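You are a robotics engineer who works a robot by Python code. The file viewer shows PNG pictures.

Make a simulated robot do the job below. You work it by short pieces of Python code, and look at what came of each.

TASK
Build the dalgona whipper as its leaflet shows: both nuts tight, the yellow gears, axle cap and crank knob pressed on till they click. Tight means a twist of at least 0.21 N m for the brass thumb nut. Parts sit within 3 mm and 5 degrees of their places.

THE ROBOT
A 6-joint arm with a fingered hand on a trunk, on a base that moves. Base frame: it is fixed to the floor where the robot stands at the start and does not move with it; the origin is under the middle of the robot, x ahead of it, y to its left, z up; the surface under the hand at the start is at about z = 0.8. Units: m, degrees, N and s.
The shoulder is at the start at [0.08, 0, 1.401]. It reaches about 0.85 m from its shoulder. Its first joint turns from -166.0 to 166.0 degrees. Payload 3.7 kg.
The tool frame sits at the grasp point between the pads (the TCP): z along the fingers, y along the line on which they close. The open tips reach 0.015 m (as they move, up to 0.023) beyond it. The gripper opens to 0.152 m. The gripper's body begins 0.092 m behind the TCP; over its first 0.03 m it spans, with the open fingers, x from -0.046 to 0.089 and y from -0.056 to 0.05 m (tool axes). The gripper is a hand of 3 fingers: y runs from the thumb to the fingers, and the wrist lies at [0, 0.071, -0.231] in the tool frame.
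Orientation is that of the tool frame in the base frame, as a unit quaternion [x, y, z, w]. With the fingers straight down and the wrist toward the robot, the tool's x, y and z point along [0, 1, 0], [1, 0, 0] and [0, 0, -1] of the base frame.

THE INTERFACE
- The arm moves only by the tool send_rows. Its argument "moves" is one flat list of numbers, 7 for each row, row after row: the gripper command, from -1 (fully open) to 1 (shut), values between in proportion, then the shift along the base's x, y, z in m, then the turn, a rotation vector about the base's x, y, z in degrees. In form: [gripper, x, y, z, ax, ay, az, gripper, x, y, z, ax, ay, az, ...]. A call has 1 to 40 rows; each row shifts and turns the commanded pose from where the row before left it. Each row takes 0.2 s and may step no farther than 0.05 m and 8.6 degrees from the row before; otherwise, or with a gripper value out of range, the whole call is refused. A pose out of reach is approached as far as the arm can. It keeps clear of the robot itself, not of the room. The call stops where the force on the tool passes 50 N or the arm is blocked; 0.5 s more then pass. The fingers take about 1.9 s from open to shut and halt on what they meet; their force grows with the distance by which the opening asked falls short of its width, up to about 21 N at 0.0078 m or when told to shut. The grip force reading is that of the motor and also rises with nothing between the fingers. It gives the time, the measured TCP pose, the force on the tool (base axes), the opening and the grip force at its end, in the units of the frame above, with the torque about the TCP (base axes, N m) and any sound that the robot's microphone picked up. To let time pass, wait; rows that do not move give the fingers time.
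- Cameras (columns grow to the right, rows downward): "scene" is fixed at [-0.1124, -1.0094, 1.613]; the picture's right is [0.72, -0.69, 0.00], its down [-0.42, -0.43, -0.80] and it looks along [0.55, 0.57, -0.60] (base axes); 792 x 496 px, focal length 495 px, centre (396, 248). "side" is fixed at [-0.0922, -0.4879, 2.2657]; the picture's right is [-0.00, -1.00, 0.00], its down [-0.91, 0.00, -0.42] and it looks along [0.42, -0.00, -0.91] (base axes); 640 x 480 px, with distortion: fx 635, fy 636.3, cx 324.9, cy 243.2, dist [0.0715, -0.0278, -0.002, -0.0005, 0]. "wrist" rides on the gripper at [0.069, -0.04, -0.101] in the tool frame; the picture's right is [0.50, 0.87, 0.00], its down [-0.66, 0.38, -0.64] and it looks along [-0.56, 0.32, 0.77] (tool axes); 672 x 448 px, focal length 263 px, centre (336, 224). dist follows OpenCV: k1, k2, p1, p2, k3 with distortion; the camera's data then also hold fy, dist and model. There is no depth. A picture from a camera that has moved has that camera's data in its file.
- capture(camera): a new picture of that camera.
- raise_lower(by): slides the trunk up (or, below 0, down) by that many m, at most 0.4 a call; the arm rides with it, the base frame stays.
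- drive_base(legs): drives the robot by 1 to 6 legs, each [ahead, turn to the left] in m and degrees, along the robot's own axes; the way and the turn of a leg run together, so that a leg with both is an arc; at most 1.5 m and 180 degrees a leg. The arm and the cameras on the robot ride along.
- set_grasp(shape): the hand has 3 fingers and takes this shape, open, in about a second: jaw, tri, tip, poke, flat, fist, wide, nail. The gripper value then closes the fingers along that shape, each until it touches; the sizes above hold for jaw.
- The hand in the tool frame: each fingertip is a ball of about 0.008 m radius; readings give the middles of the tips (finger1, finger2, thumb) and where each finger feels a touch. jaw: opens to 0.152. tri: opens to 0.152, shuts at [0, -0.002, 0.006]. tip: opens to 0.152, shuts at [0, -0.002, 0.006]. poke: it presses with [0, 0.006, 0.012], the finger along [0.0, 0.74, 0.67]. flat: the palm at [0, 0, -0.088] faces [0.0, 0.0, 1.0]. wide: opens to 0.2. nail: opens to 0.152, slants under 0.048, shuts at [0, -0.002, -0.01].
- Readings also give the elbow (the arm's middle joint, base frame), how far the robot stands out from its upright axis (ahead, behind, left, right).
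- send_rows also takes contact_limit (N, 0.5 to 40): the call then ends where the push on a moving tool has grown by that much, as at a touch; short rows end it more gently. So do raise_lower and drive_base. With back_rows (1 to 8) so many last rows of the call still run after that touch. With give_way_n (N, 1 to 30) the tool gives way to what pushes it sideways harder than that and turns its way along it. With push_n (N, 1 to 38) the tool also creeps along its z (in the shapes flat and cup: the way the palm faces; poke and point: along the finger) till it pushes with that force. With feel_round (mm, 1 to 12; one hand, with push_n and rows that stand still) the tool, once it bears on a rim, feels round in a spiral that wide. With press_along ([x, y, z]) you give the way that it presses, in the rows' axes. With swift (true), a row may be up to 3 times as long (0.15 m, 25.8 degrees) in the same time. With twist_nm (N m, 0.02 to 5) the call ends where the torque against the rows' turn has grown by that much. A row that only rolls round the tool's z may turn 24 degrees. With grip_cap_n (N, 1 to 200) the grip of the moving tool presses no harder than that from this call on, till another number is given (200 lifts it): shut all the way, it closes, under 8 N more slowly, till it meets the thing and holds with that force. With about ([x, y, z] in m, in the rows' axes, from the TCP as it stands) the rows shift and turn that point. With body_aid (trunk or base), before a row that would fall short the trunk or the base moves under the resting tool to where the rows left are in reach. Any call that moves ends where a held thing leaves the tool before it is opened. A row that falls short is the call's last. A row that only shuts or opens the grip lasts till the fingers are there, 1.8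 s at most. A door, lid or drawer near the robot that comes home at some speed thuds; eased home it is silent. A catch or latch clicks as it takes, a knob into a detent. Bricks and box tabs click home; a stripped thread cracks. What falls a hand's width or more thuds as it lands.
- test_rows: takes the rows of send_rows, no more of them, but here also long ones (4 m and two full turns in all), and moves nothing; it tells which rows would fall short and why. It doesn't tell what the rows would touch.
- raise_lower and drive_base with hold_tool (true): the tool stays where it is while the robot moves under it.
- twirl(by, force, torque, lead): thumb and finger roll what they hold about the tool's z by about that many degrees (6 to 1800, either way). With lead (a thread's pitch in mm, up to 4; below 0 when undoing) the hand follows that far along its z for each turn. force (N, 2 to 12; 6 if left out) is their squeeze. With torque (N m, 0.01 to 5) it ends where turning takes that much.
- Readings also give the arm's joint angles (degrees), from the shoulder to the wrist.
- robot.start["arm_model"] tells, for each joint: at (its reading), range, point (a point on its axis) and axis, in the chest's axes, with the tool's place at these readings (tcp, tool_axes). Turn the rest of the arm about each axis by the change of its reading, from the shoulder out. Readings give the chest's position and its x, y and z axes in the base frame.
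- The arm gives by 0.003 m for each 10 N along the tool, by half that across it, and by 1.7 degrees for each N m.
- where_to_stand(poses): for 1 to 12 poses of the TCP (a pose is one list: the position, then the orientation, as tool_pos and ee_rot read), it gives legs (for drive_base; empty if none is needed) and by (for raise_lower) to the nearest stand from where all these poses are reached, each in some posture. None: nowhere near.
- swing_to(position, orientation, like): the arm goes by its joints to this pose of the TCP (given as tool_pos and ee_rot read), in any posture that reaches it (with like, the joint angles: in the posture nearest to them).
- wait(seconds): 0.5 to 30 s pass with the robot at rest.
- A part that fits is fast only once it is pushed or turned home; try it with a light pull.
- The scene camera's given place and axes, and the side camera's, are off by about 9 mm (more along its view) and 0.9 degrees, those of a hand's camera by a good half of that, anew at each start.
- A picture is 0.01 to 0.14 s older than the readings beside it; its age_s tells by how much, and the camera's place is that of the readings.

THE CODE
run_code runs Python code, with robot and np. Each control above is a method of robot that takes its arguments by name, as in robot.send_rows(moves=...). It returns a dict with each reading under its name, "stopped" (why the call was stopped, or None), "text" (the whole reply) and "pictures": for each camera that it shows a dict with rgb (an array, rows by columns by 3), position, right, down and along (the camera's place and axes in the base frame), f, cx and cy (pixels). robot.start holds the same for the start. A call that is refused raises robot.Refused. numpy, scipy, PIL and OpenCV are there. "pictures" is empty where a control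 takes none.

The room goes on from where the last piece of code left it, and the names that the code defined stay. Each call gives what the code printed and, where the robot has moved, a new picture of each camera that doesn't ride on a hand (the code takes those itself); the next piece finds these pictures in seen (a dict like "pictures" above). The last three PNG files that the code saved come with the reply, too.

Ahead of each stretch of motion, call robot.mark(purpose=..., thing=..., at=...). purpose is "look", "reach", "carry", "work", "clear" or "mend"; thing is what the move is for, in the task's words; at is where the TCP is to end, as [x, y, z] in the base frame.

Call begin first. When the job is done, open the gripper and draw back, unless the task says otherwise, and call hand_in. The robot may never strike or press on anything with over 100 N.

Request:
begin()

```text
The code runs in /workdir/runs/start0.
t: 0.0
tool_pos: [0.4798, -0.3596, 1.0585]
ee_rot: [0.708, 0.706, -0.001, -0.001]
contact_force: [-0.6, 0.4, -0.1]
ft_torque: [0.0, 0.02, 0.01]
grip_width: 0.1517
grip_force: 0.0
shape: jaw
fingertips: [[0.0723, 0.0418, 0.0057], [-0.0723, 0.0416, 0.0063], [-0.0001, -0.0838, 0.0055]]
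joint angles: [37.4, 78.4, 0.0, 2.3, -25.0, -112.5, -40.4]
elbow: [0.3525, -0.2059, 1.366]
trunk travel left (down, up): [-0.761, 0.079]
robot x, y, heading: [-0.0011, 0.0012, 0.0]
stands out: [0.614, 0.268, 0.304, 0.446]
chest position: [-0.0002, -0.0002, 1.4006]
chest axes: [[1.0, 0.0, 0.0], [0.0, 1.0, 0.0001], [0.0, -0.0001, 1.0]]
at 0 s; pictures: scene, side
```

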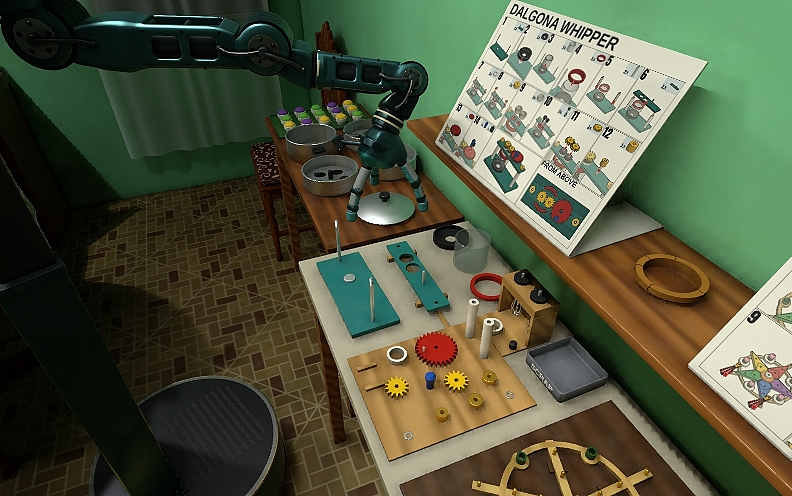

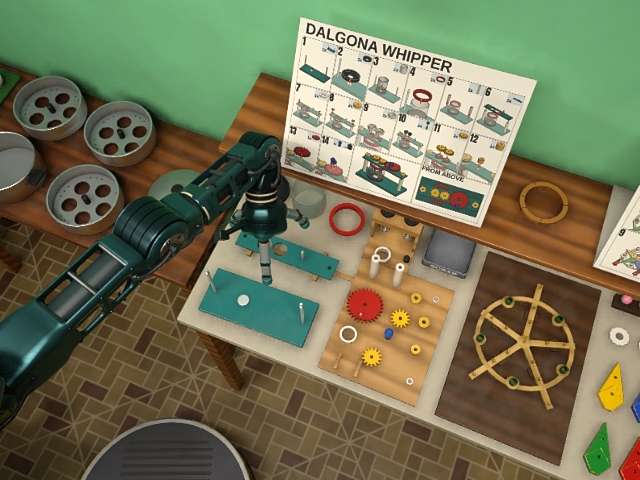

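```python
from PIL import Image
import cv2
print(robot.start.keys())
for k,v in robot.start.items():
    if k not in('pictures',): print(k, v)
def save(rgb,name,box=None,s=1):
    im=Image.fromarray(rgb)
    if box: im=im.crop(box)
    if s!=1: im=im.resize((int(im.width*s),int(im.height*s)),Image.LANCZOS)
    im.save(name)
P=robot.start['pictures']
for k,v in P.items(): print(k,{a:b for a,b in v.items() if a!='rgb'})
save(P['scene']['rgb'],'a.png',(425,0,715,260),5)
save(P['side']['rgb'],'b.png',(275,10,545,235),5)
w=robot.capture(camera='wrist')
print(w.keys())
w0=w['pictures']['wrist']
print({a:b for a,b in w0.items() if a!='rgb'})
save(w0['rgb'],'c.png',None,2)
```

```text
dict_keys(['stopped', 'text', 't', 'tool_pos', 'ee_rot', 'contact_force', 'ft_torque', 'grip_width', 'grip_force', 'shape', 'fingertips', 'joint angles', 'elbow', 'trunk travel left (down, up)', 'robot x, y, heading', 'stands out', 'chest position', 'chest axes', 'pictures', 'arm_model'])
stopped None
text t: 0.0
tool_pos: [0.4798, -0.3596, 1.0585]
ee_rot: [0.708, 0.706, -0.001, -0.001]
contact_force: [-0.6, 0.4, -0.1]
ft_torque: [0.0, 0.02, 0.01]
grip_width: 0.1517
grip_force: 0.0
shape: jaw
fingertips: [[0.0723, 0.0418, 0.0057], [-0.0723, 0.0416, 0.0063], [-0.0001, -0.0838, 0.0055]]
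joint angles: [37.4, 78.4, 0.0, 2.3, -25.0, -112.5, -40.4]
elbow: [0.3525, -0.2059, 1.366]
trunk travel left (down, up): [-0.761, 0.079]
robot x, y, heading: [-0.0011, 0.0012, 0.0]
stands out: [0.614, 0.268, 0.304, 0.446]
chest position: [-0.0002, -0.0002, 1.4006]
chest axes: [[1.0, 0.0, 0.0], [0.0, 1.0, 0.0001], [0.0, -0.0001, 1.0]]
t 0.0
tool_pos [0.4798, -0.3596, 1.0585]
ee_rot [0.708, 0.706, -0.001, -0.001]
contact_force [-0.6, 0.4, -0.1]
ft_torque [0.0, 0.02, 0.01]
grip_width 0.1517
grip_force 0.0
shape jaw
fingertips [[0.0723, 0.0418, 0.0057], [-0.0723, 0.0416, 0.0063], [-0.0001, -0.0838, 0.0055]]
joint angles [37.4, 78.4, 0.0, 2.3, -25.0, -112.5, -40.4]
elbow [0.3525, -0.2059, 1.366]
trunk travel left (down, up) [-0.761, 0.079]
robot x, y, heading [-0.0011, 0.0012, 0.0]
stands out [0.614, 0.268, 0.304, 0.446]
chest position [-0.0002, -0.0002, 1.4006]
chest axes [[1.0, 0.0, 0.0], [0.0, 1.0, 0.0001], [0.0, -0.0001, 1.0]]
arm_model {'at': [37.4, 78.41, 0.0, 2.29, -24.99, -112.52, -40.45], 'range': [[-164.0, 164.0], [-66.0, 124.0], [0.0, 0.0], [2.0, 147.0], [-164.0, 164.0], [-115.0, 55.0], [-172.0, 172.0]], 'point': [[0.0799, 0.0002, 0.0983], [0.0799, 0.0002, 0.0001], [0.1596, -0.0607, -0.0205], [0.3511, -0.2072, -0.0341], [0.4123, -0.2539, -0.0822], [0.5518, -0.3606, -0.111], [0.5067, -0.3605, -0.1645]], 'axis': [[0.0, -0.0001, -1.0], [-0.6074, -0.7944, 0.0001], [0.0, 0.0, 0.0], [-0.6074, -0.7944, 0.0001], [0.784, -0.5994, -0.1615], [-0.4963, -0.7614, 0.417], [-0.6448, 0.0016, -0.7644]], 'slides': [False, False, False, False, False, False, False], 'tcp': [0.4805, -0.3602, -0.3414], 'tool_axes': [[0.0005, 1.0, 0.0017], [1.0, -0.0005, -0.0026], [-0.0026, 0.0017, -1.0]]}
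scene {'position': array([-0.1124, -1.0094,  1.613 ]), 'right': array([ 0.72 , -0.694,  0.   ]), 'down': array([-0.4189, -0.4346, -0.7973]), 'along': array([ 0.5533,  0.574 , -0.6036]), 'f': 494.8, 'cx': 396.0, 'cy': 248.0, 'age_s': 0.091}
wrist {'position': array([ 0.441 , -0.292 ,  1.1593]), 'right': array([ 8.664e-01,  4.994e-01, -7.000e-04]), 'down': array([ 0.3835, -0.6644,  0.6414]), 'along': array([ 0.3199, -0.556 , -0.7672]), 'f': 262.9, 'cx': 336.0, 'cy': 224.0, 'age_s': 0.026}
side {'position': array([-0.0922, -0.4879,  2.2657]), 'right': array([-0.0029, -1.    ,  0.    ]), 'down': array([-0.908 ,  0.0027, -0.4189]), 'along': array([ 0.4189, -0.0012, -0.908 ]), 'f': 635.0, 'cx': 324.9, 'cy': 243.2, 'fy': 636.3, 'dist': array([ 0.0715, -0.0278, -0.002 , -0.0005,  0.    ]), 'model': 'radial', 'age_s': 0.061}
dict_keys(['stopped', 'text', 'taken', 'pictures'])
{'position': array([ 0.441 , -0.292 ,  1.1593]), 'right': array([ 8.664e-01,  4.994e-01, -7.000e-04]), 'down': array([ 0.3835, -0.6644,  0.6414]), 'along': array([ 0.3199, -0.556 , -0.7672]), 'f': 262.9, 'cx': 336.0, 'cy': 224.0, 'age_s': 0.026}
at 0 s; pictures: a.png, b.png, c.png
```

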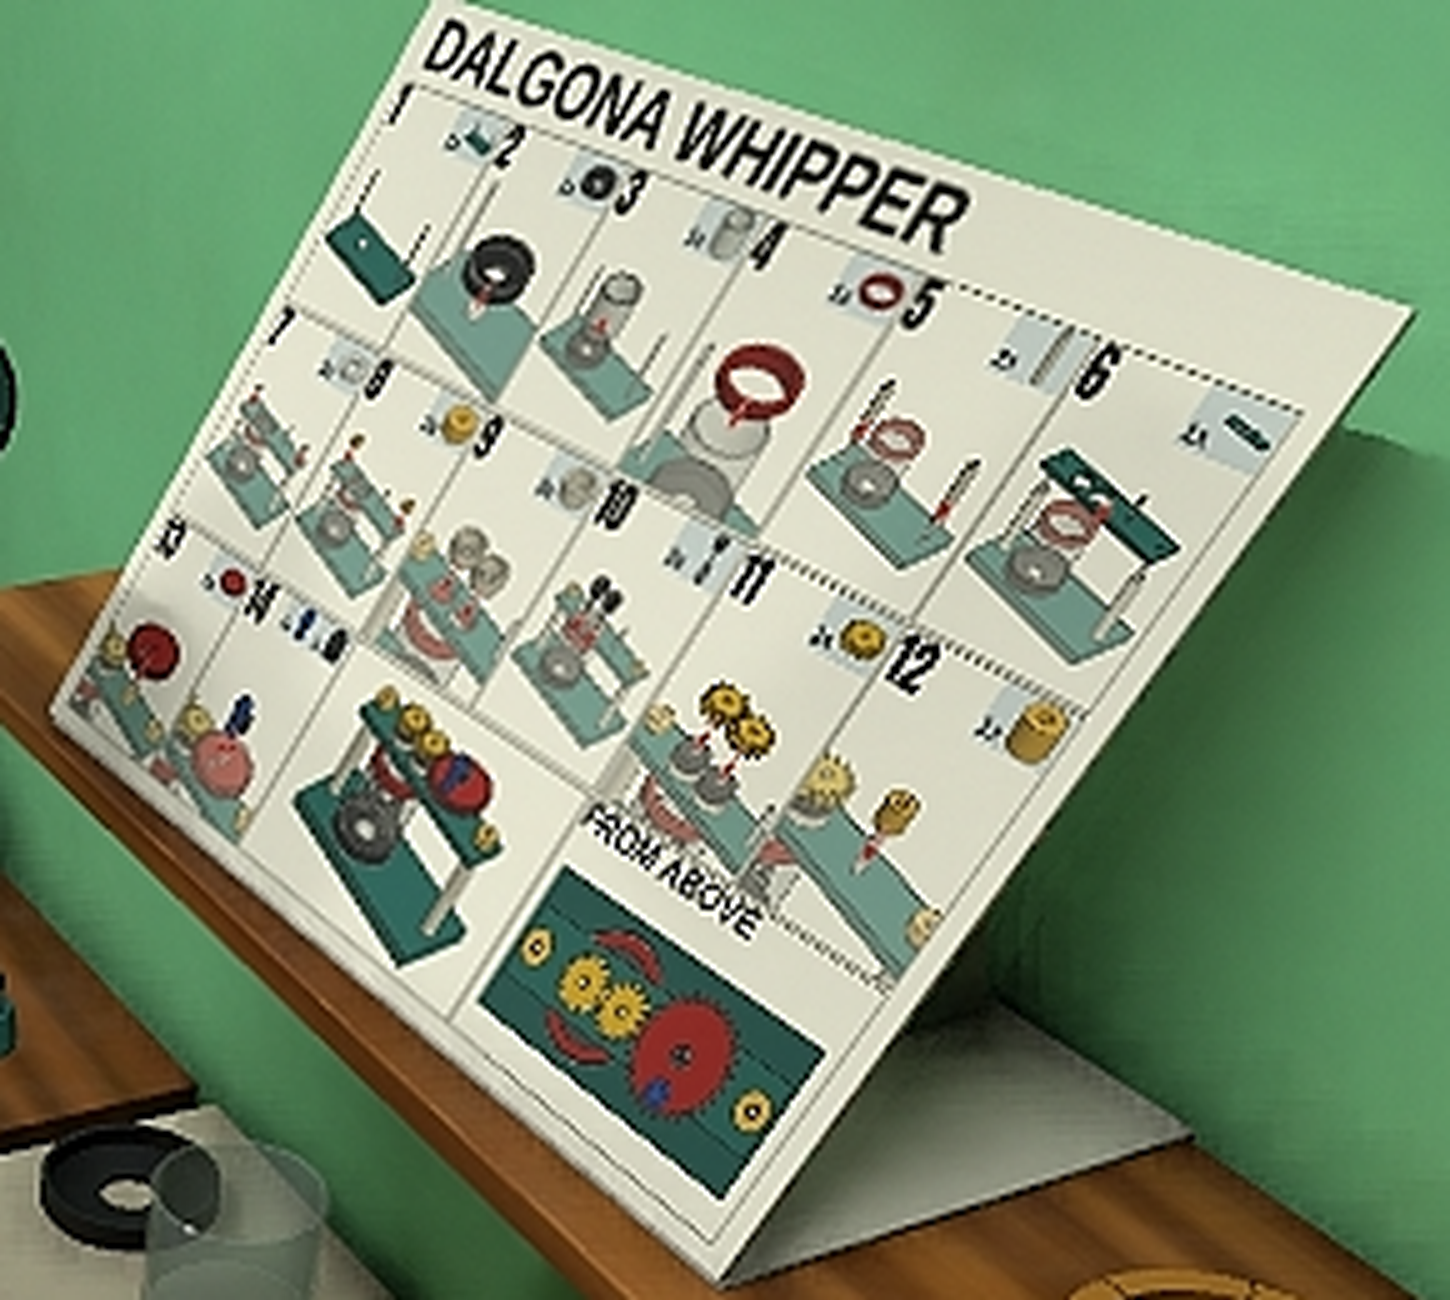

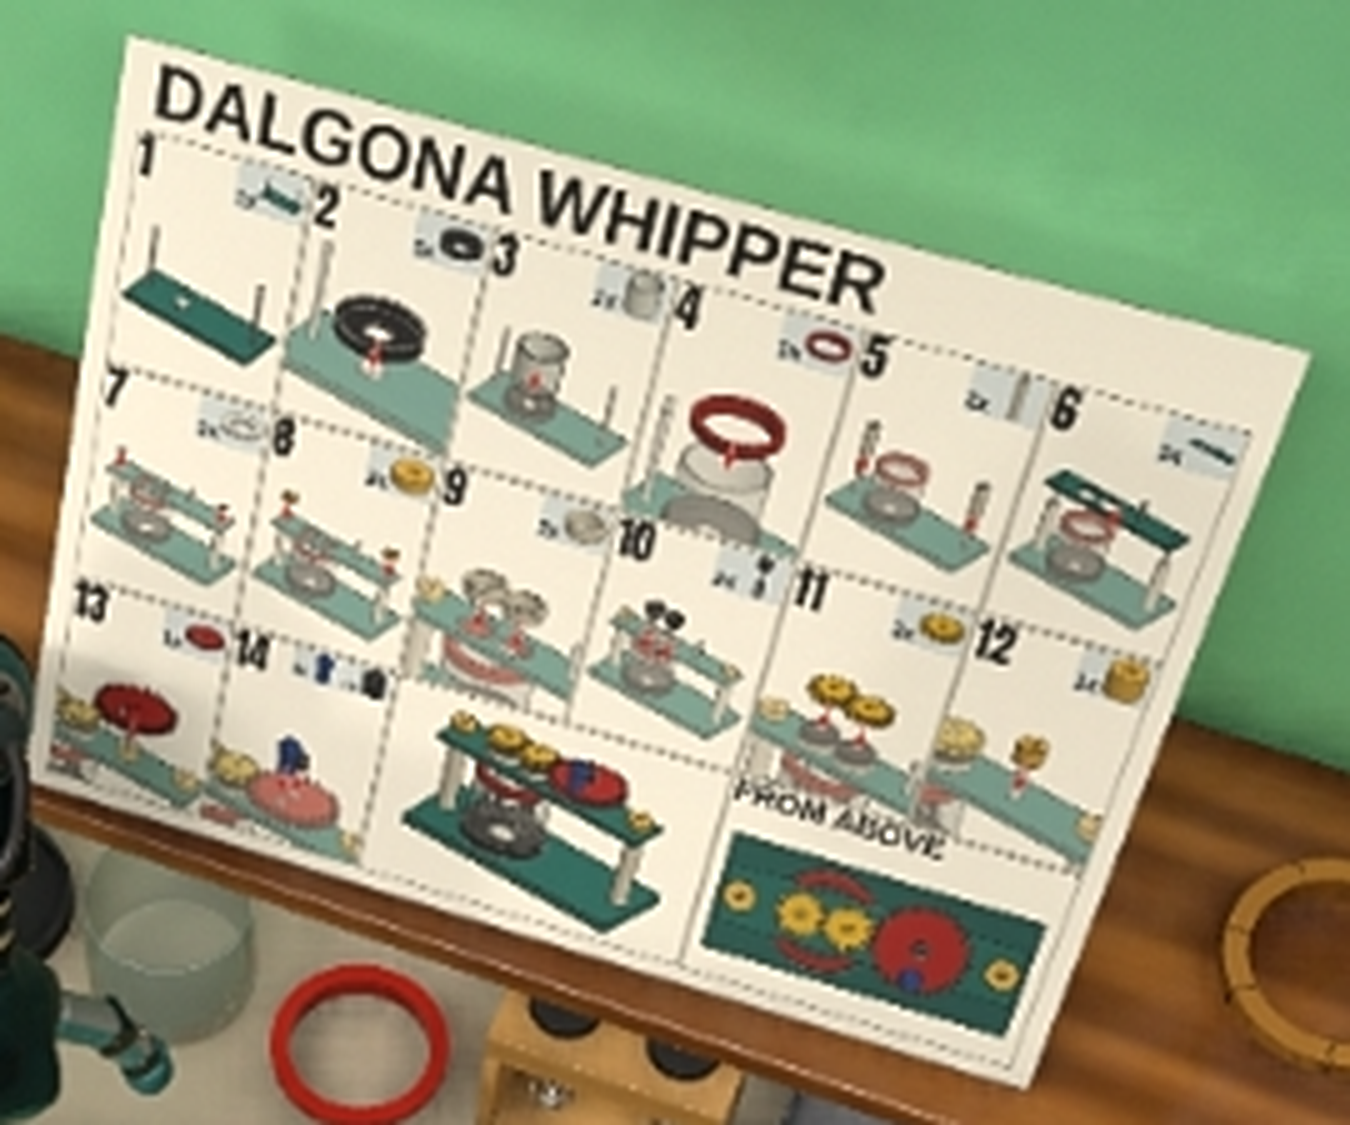

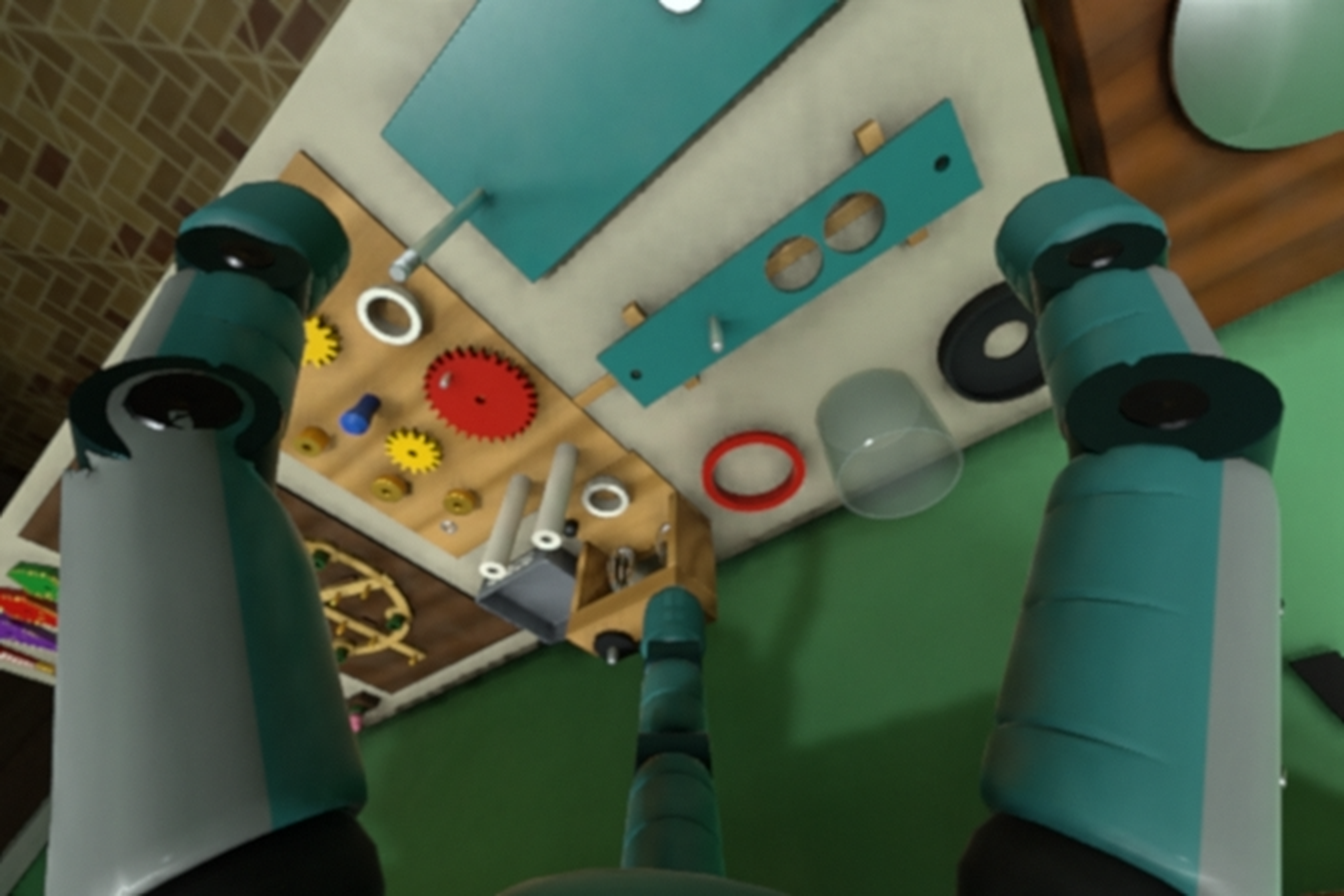

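```python
def grab(cam,n=1):
    ims=[]
    for i in range(n):
        p=robot.capture(camera=cam)['pictures'][cam]
        ims.append(p['rgb'].astype(float))
    p=dict(p); p['rgb']=np.clip(np.mean(ims,0)+.5,0,255).astype(np.uint8); p['name']=cam
    return p
S0=grab('scene',6); D0=grab('side',6); W0=grab('wrist',6)
save(S0['rgb'],'a.png',(295,200,625,470),5)
save(D0['rgb'],'b.png',(175,170,485,420),5)
save(W0['rgb'],'c.png',(130,0,540,340),4)
```

```text
at 0 s; pictures: a.png, b.png, c.png
```

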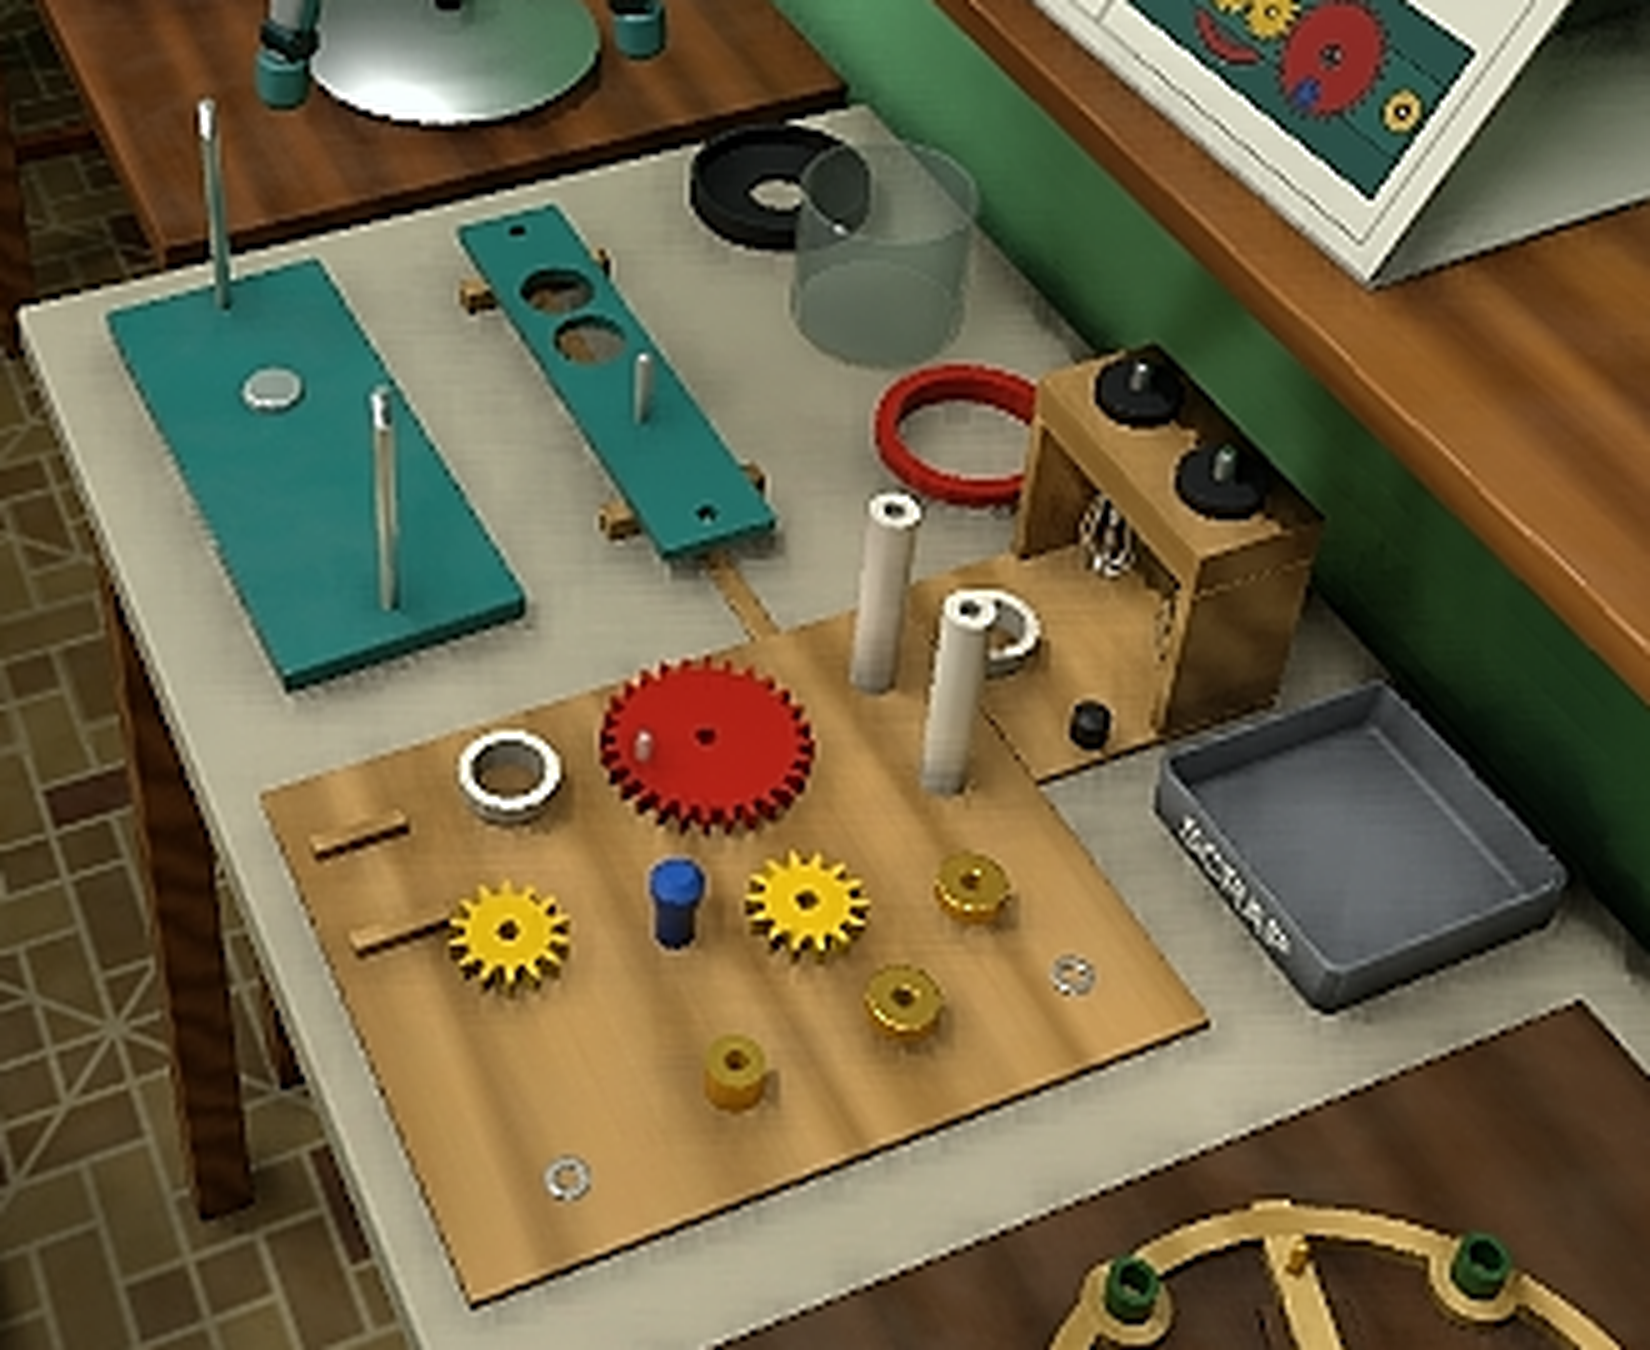

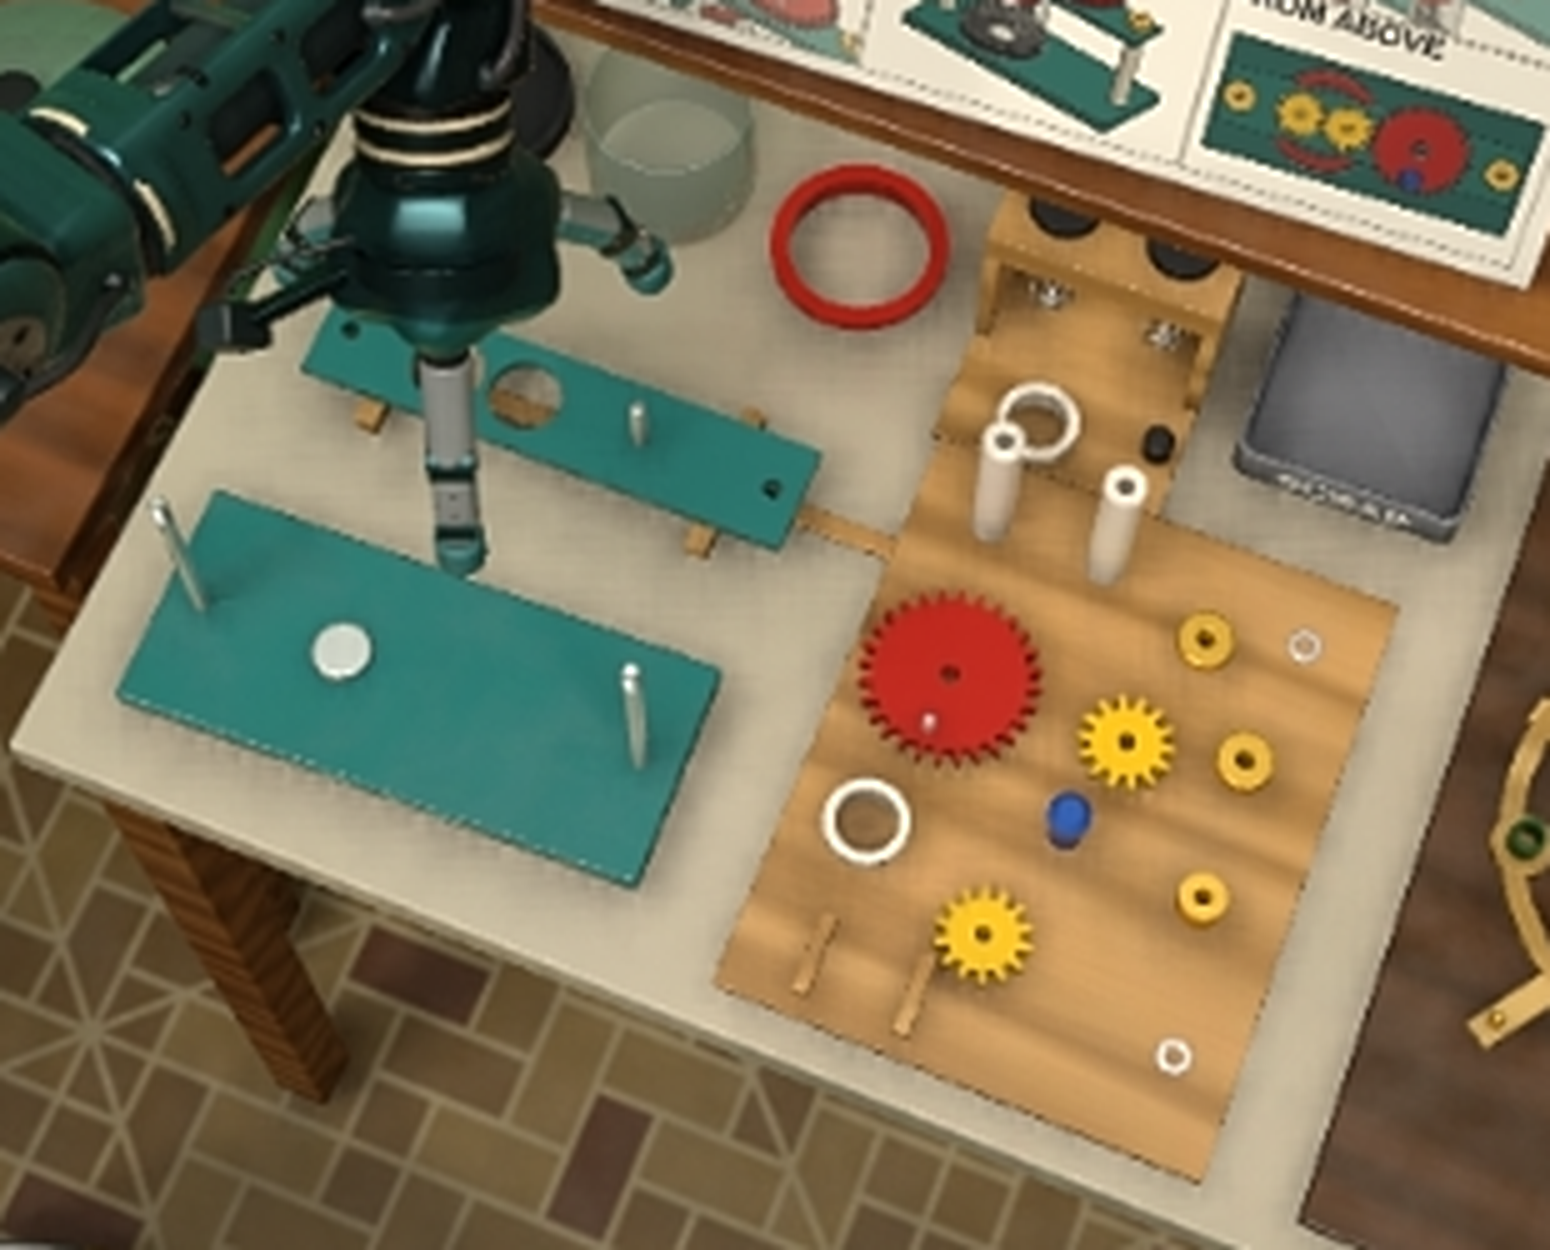

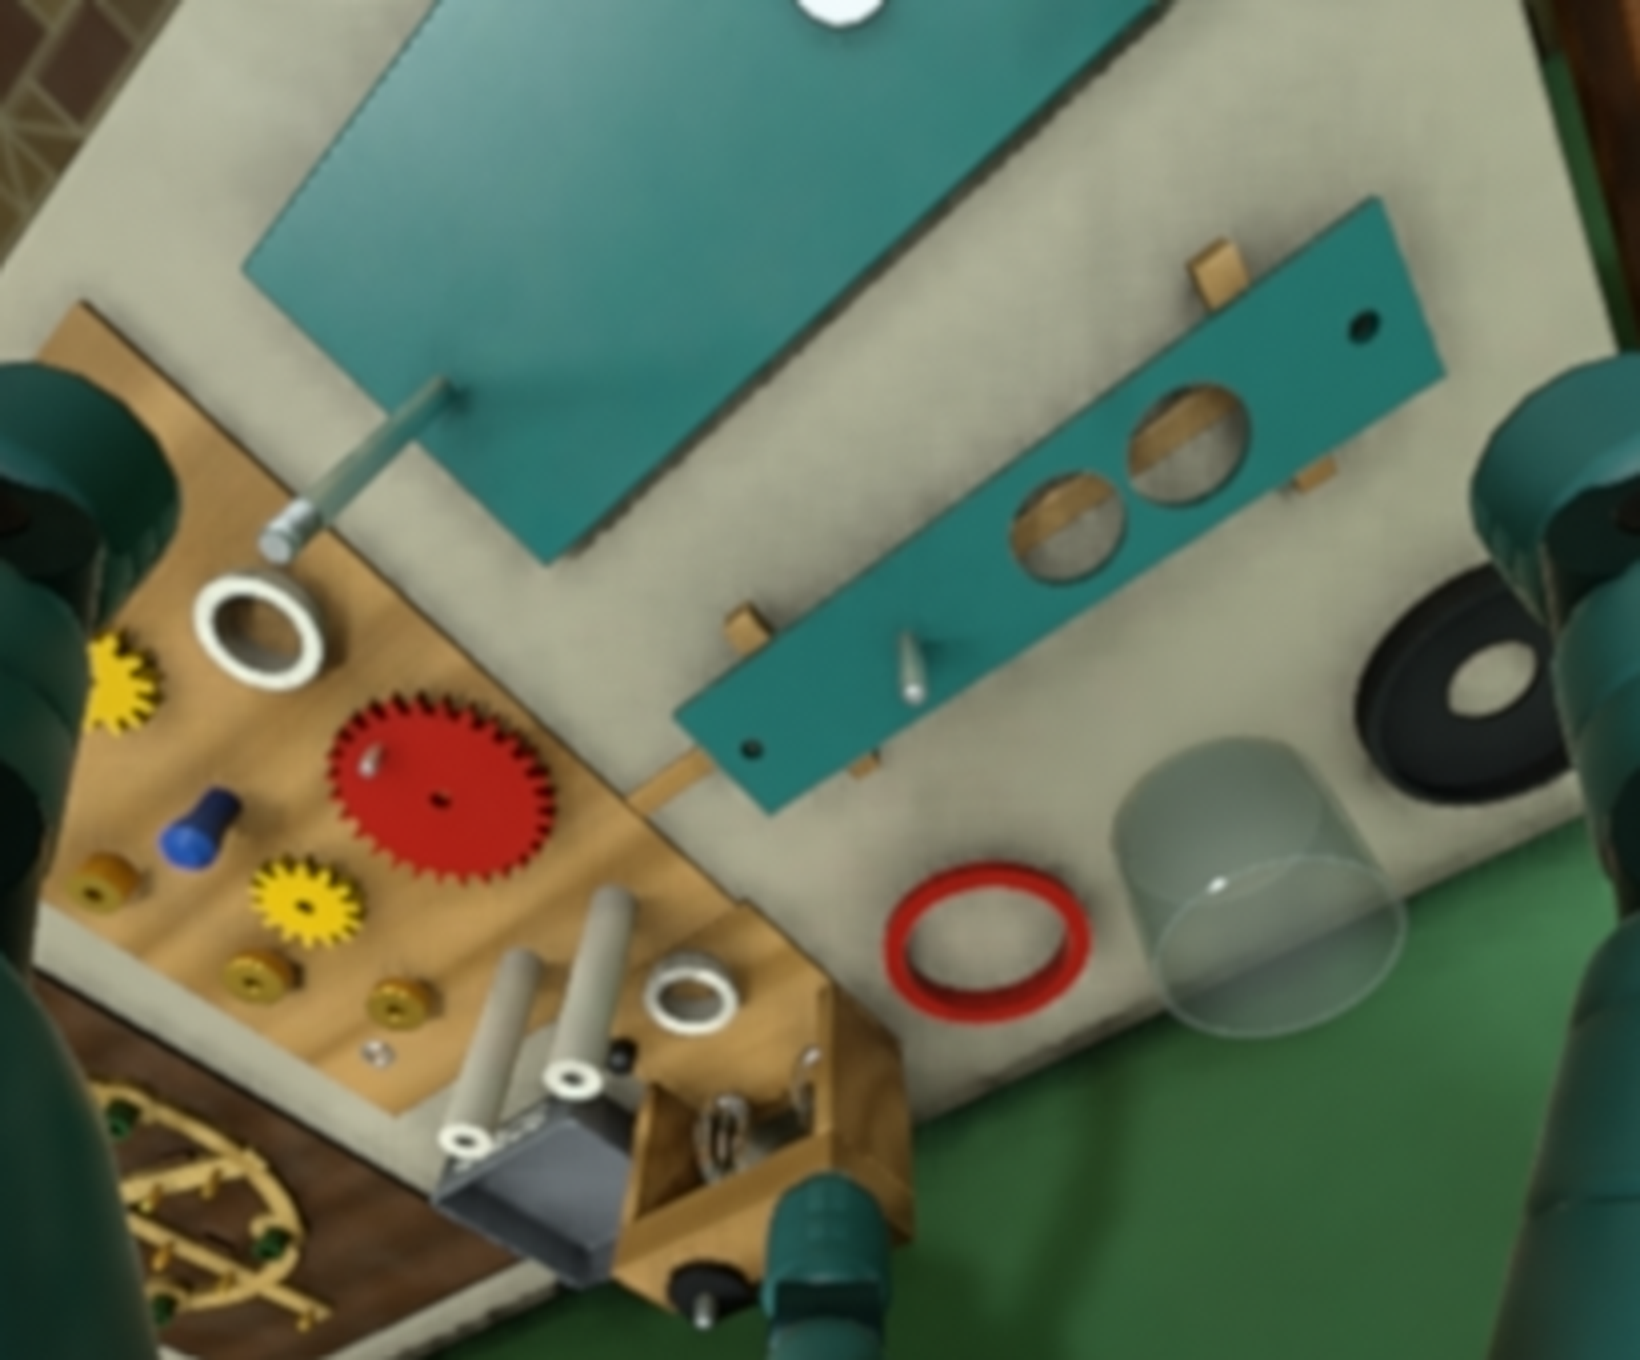

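```python
def rect(img,src,W,H):
    M=cv2.getPerspectiveTransform(np.float32(src),np.float32([[0,0],[W,0],[W,H],[0,H]]))
    return cv2.warpPerspective(img,M,(W,H),flags=cv2.INTER_LANCZOS4)
srcS=[(425+435/5-.5,-2/5-.5),(425+1412/5-.5,308/5-.5),(425+722/5-.5,1285/5-.5),(425+50/5-.5,715/5-.5)]
srcD=[(275+128/5-.5,10+37/5-.5),(275+1310/5-.5,10+355/5-.5),(275+1028/5-.5,10+1088/5-.5),(275+30/5-.5,10+780/5-.5)]
a=rect(S0['rgb'],srcS,1800,1400); b=rect(D0['rgb'],srcD,1800,1400)
save(a,'a.png'); save(b,'b.png')
```

```text
at 0 s; pictures: a.png, b.png
```

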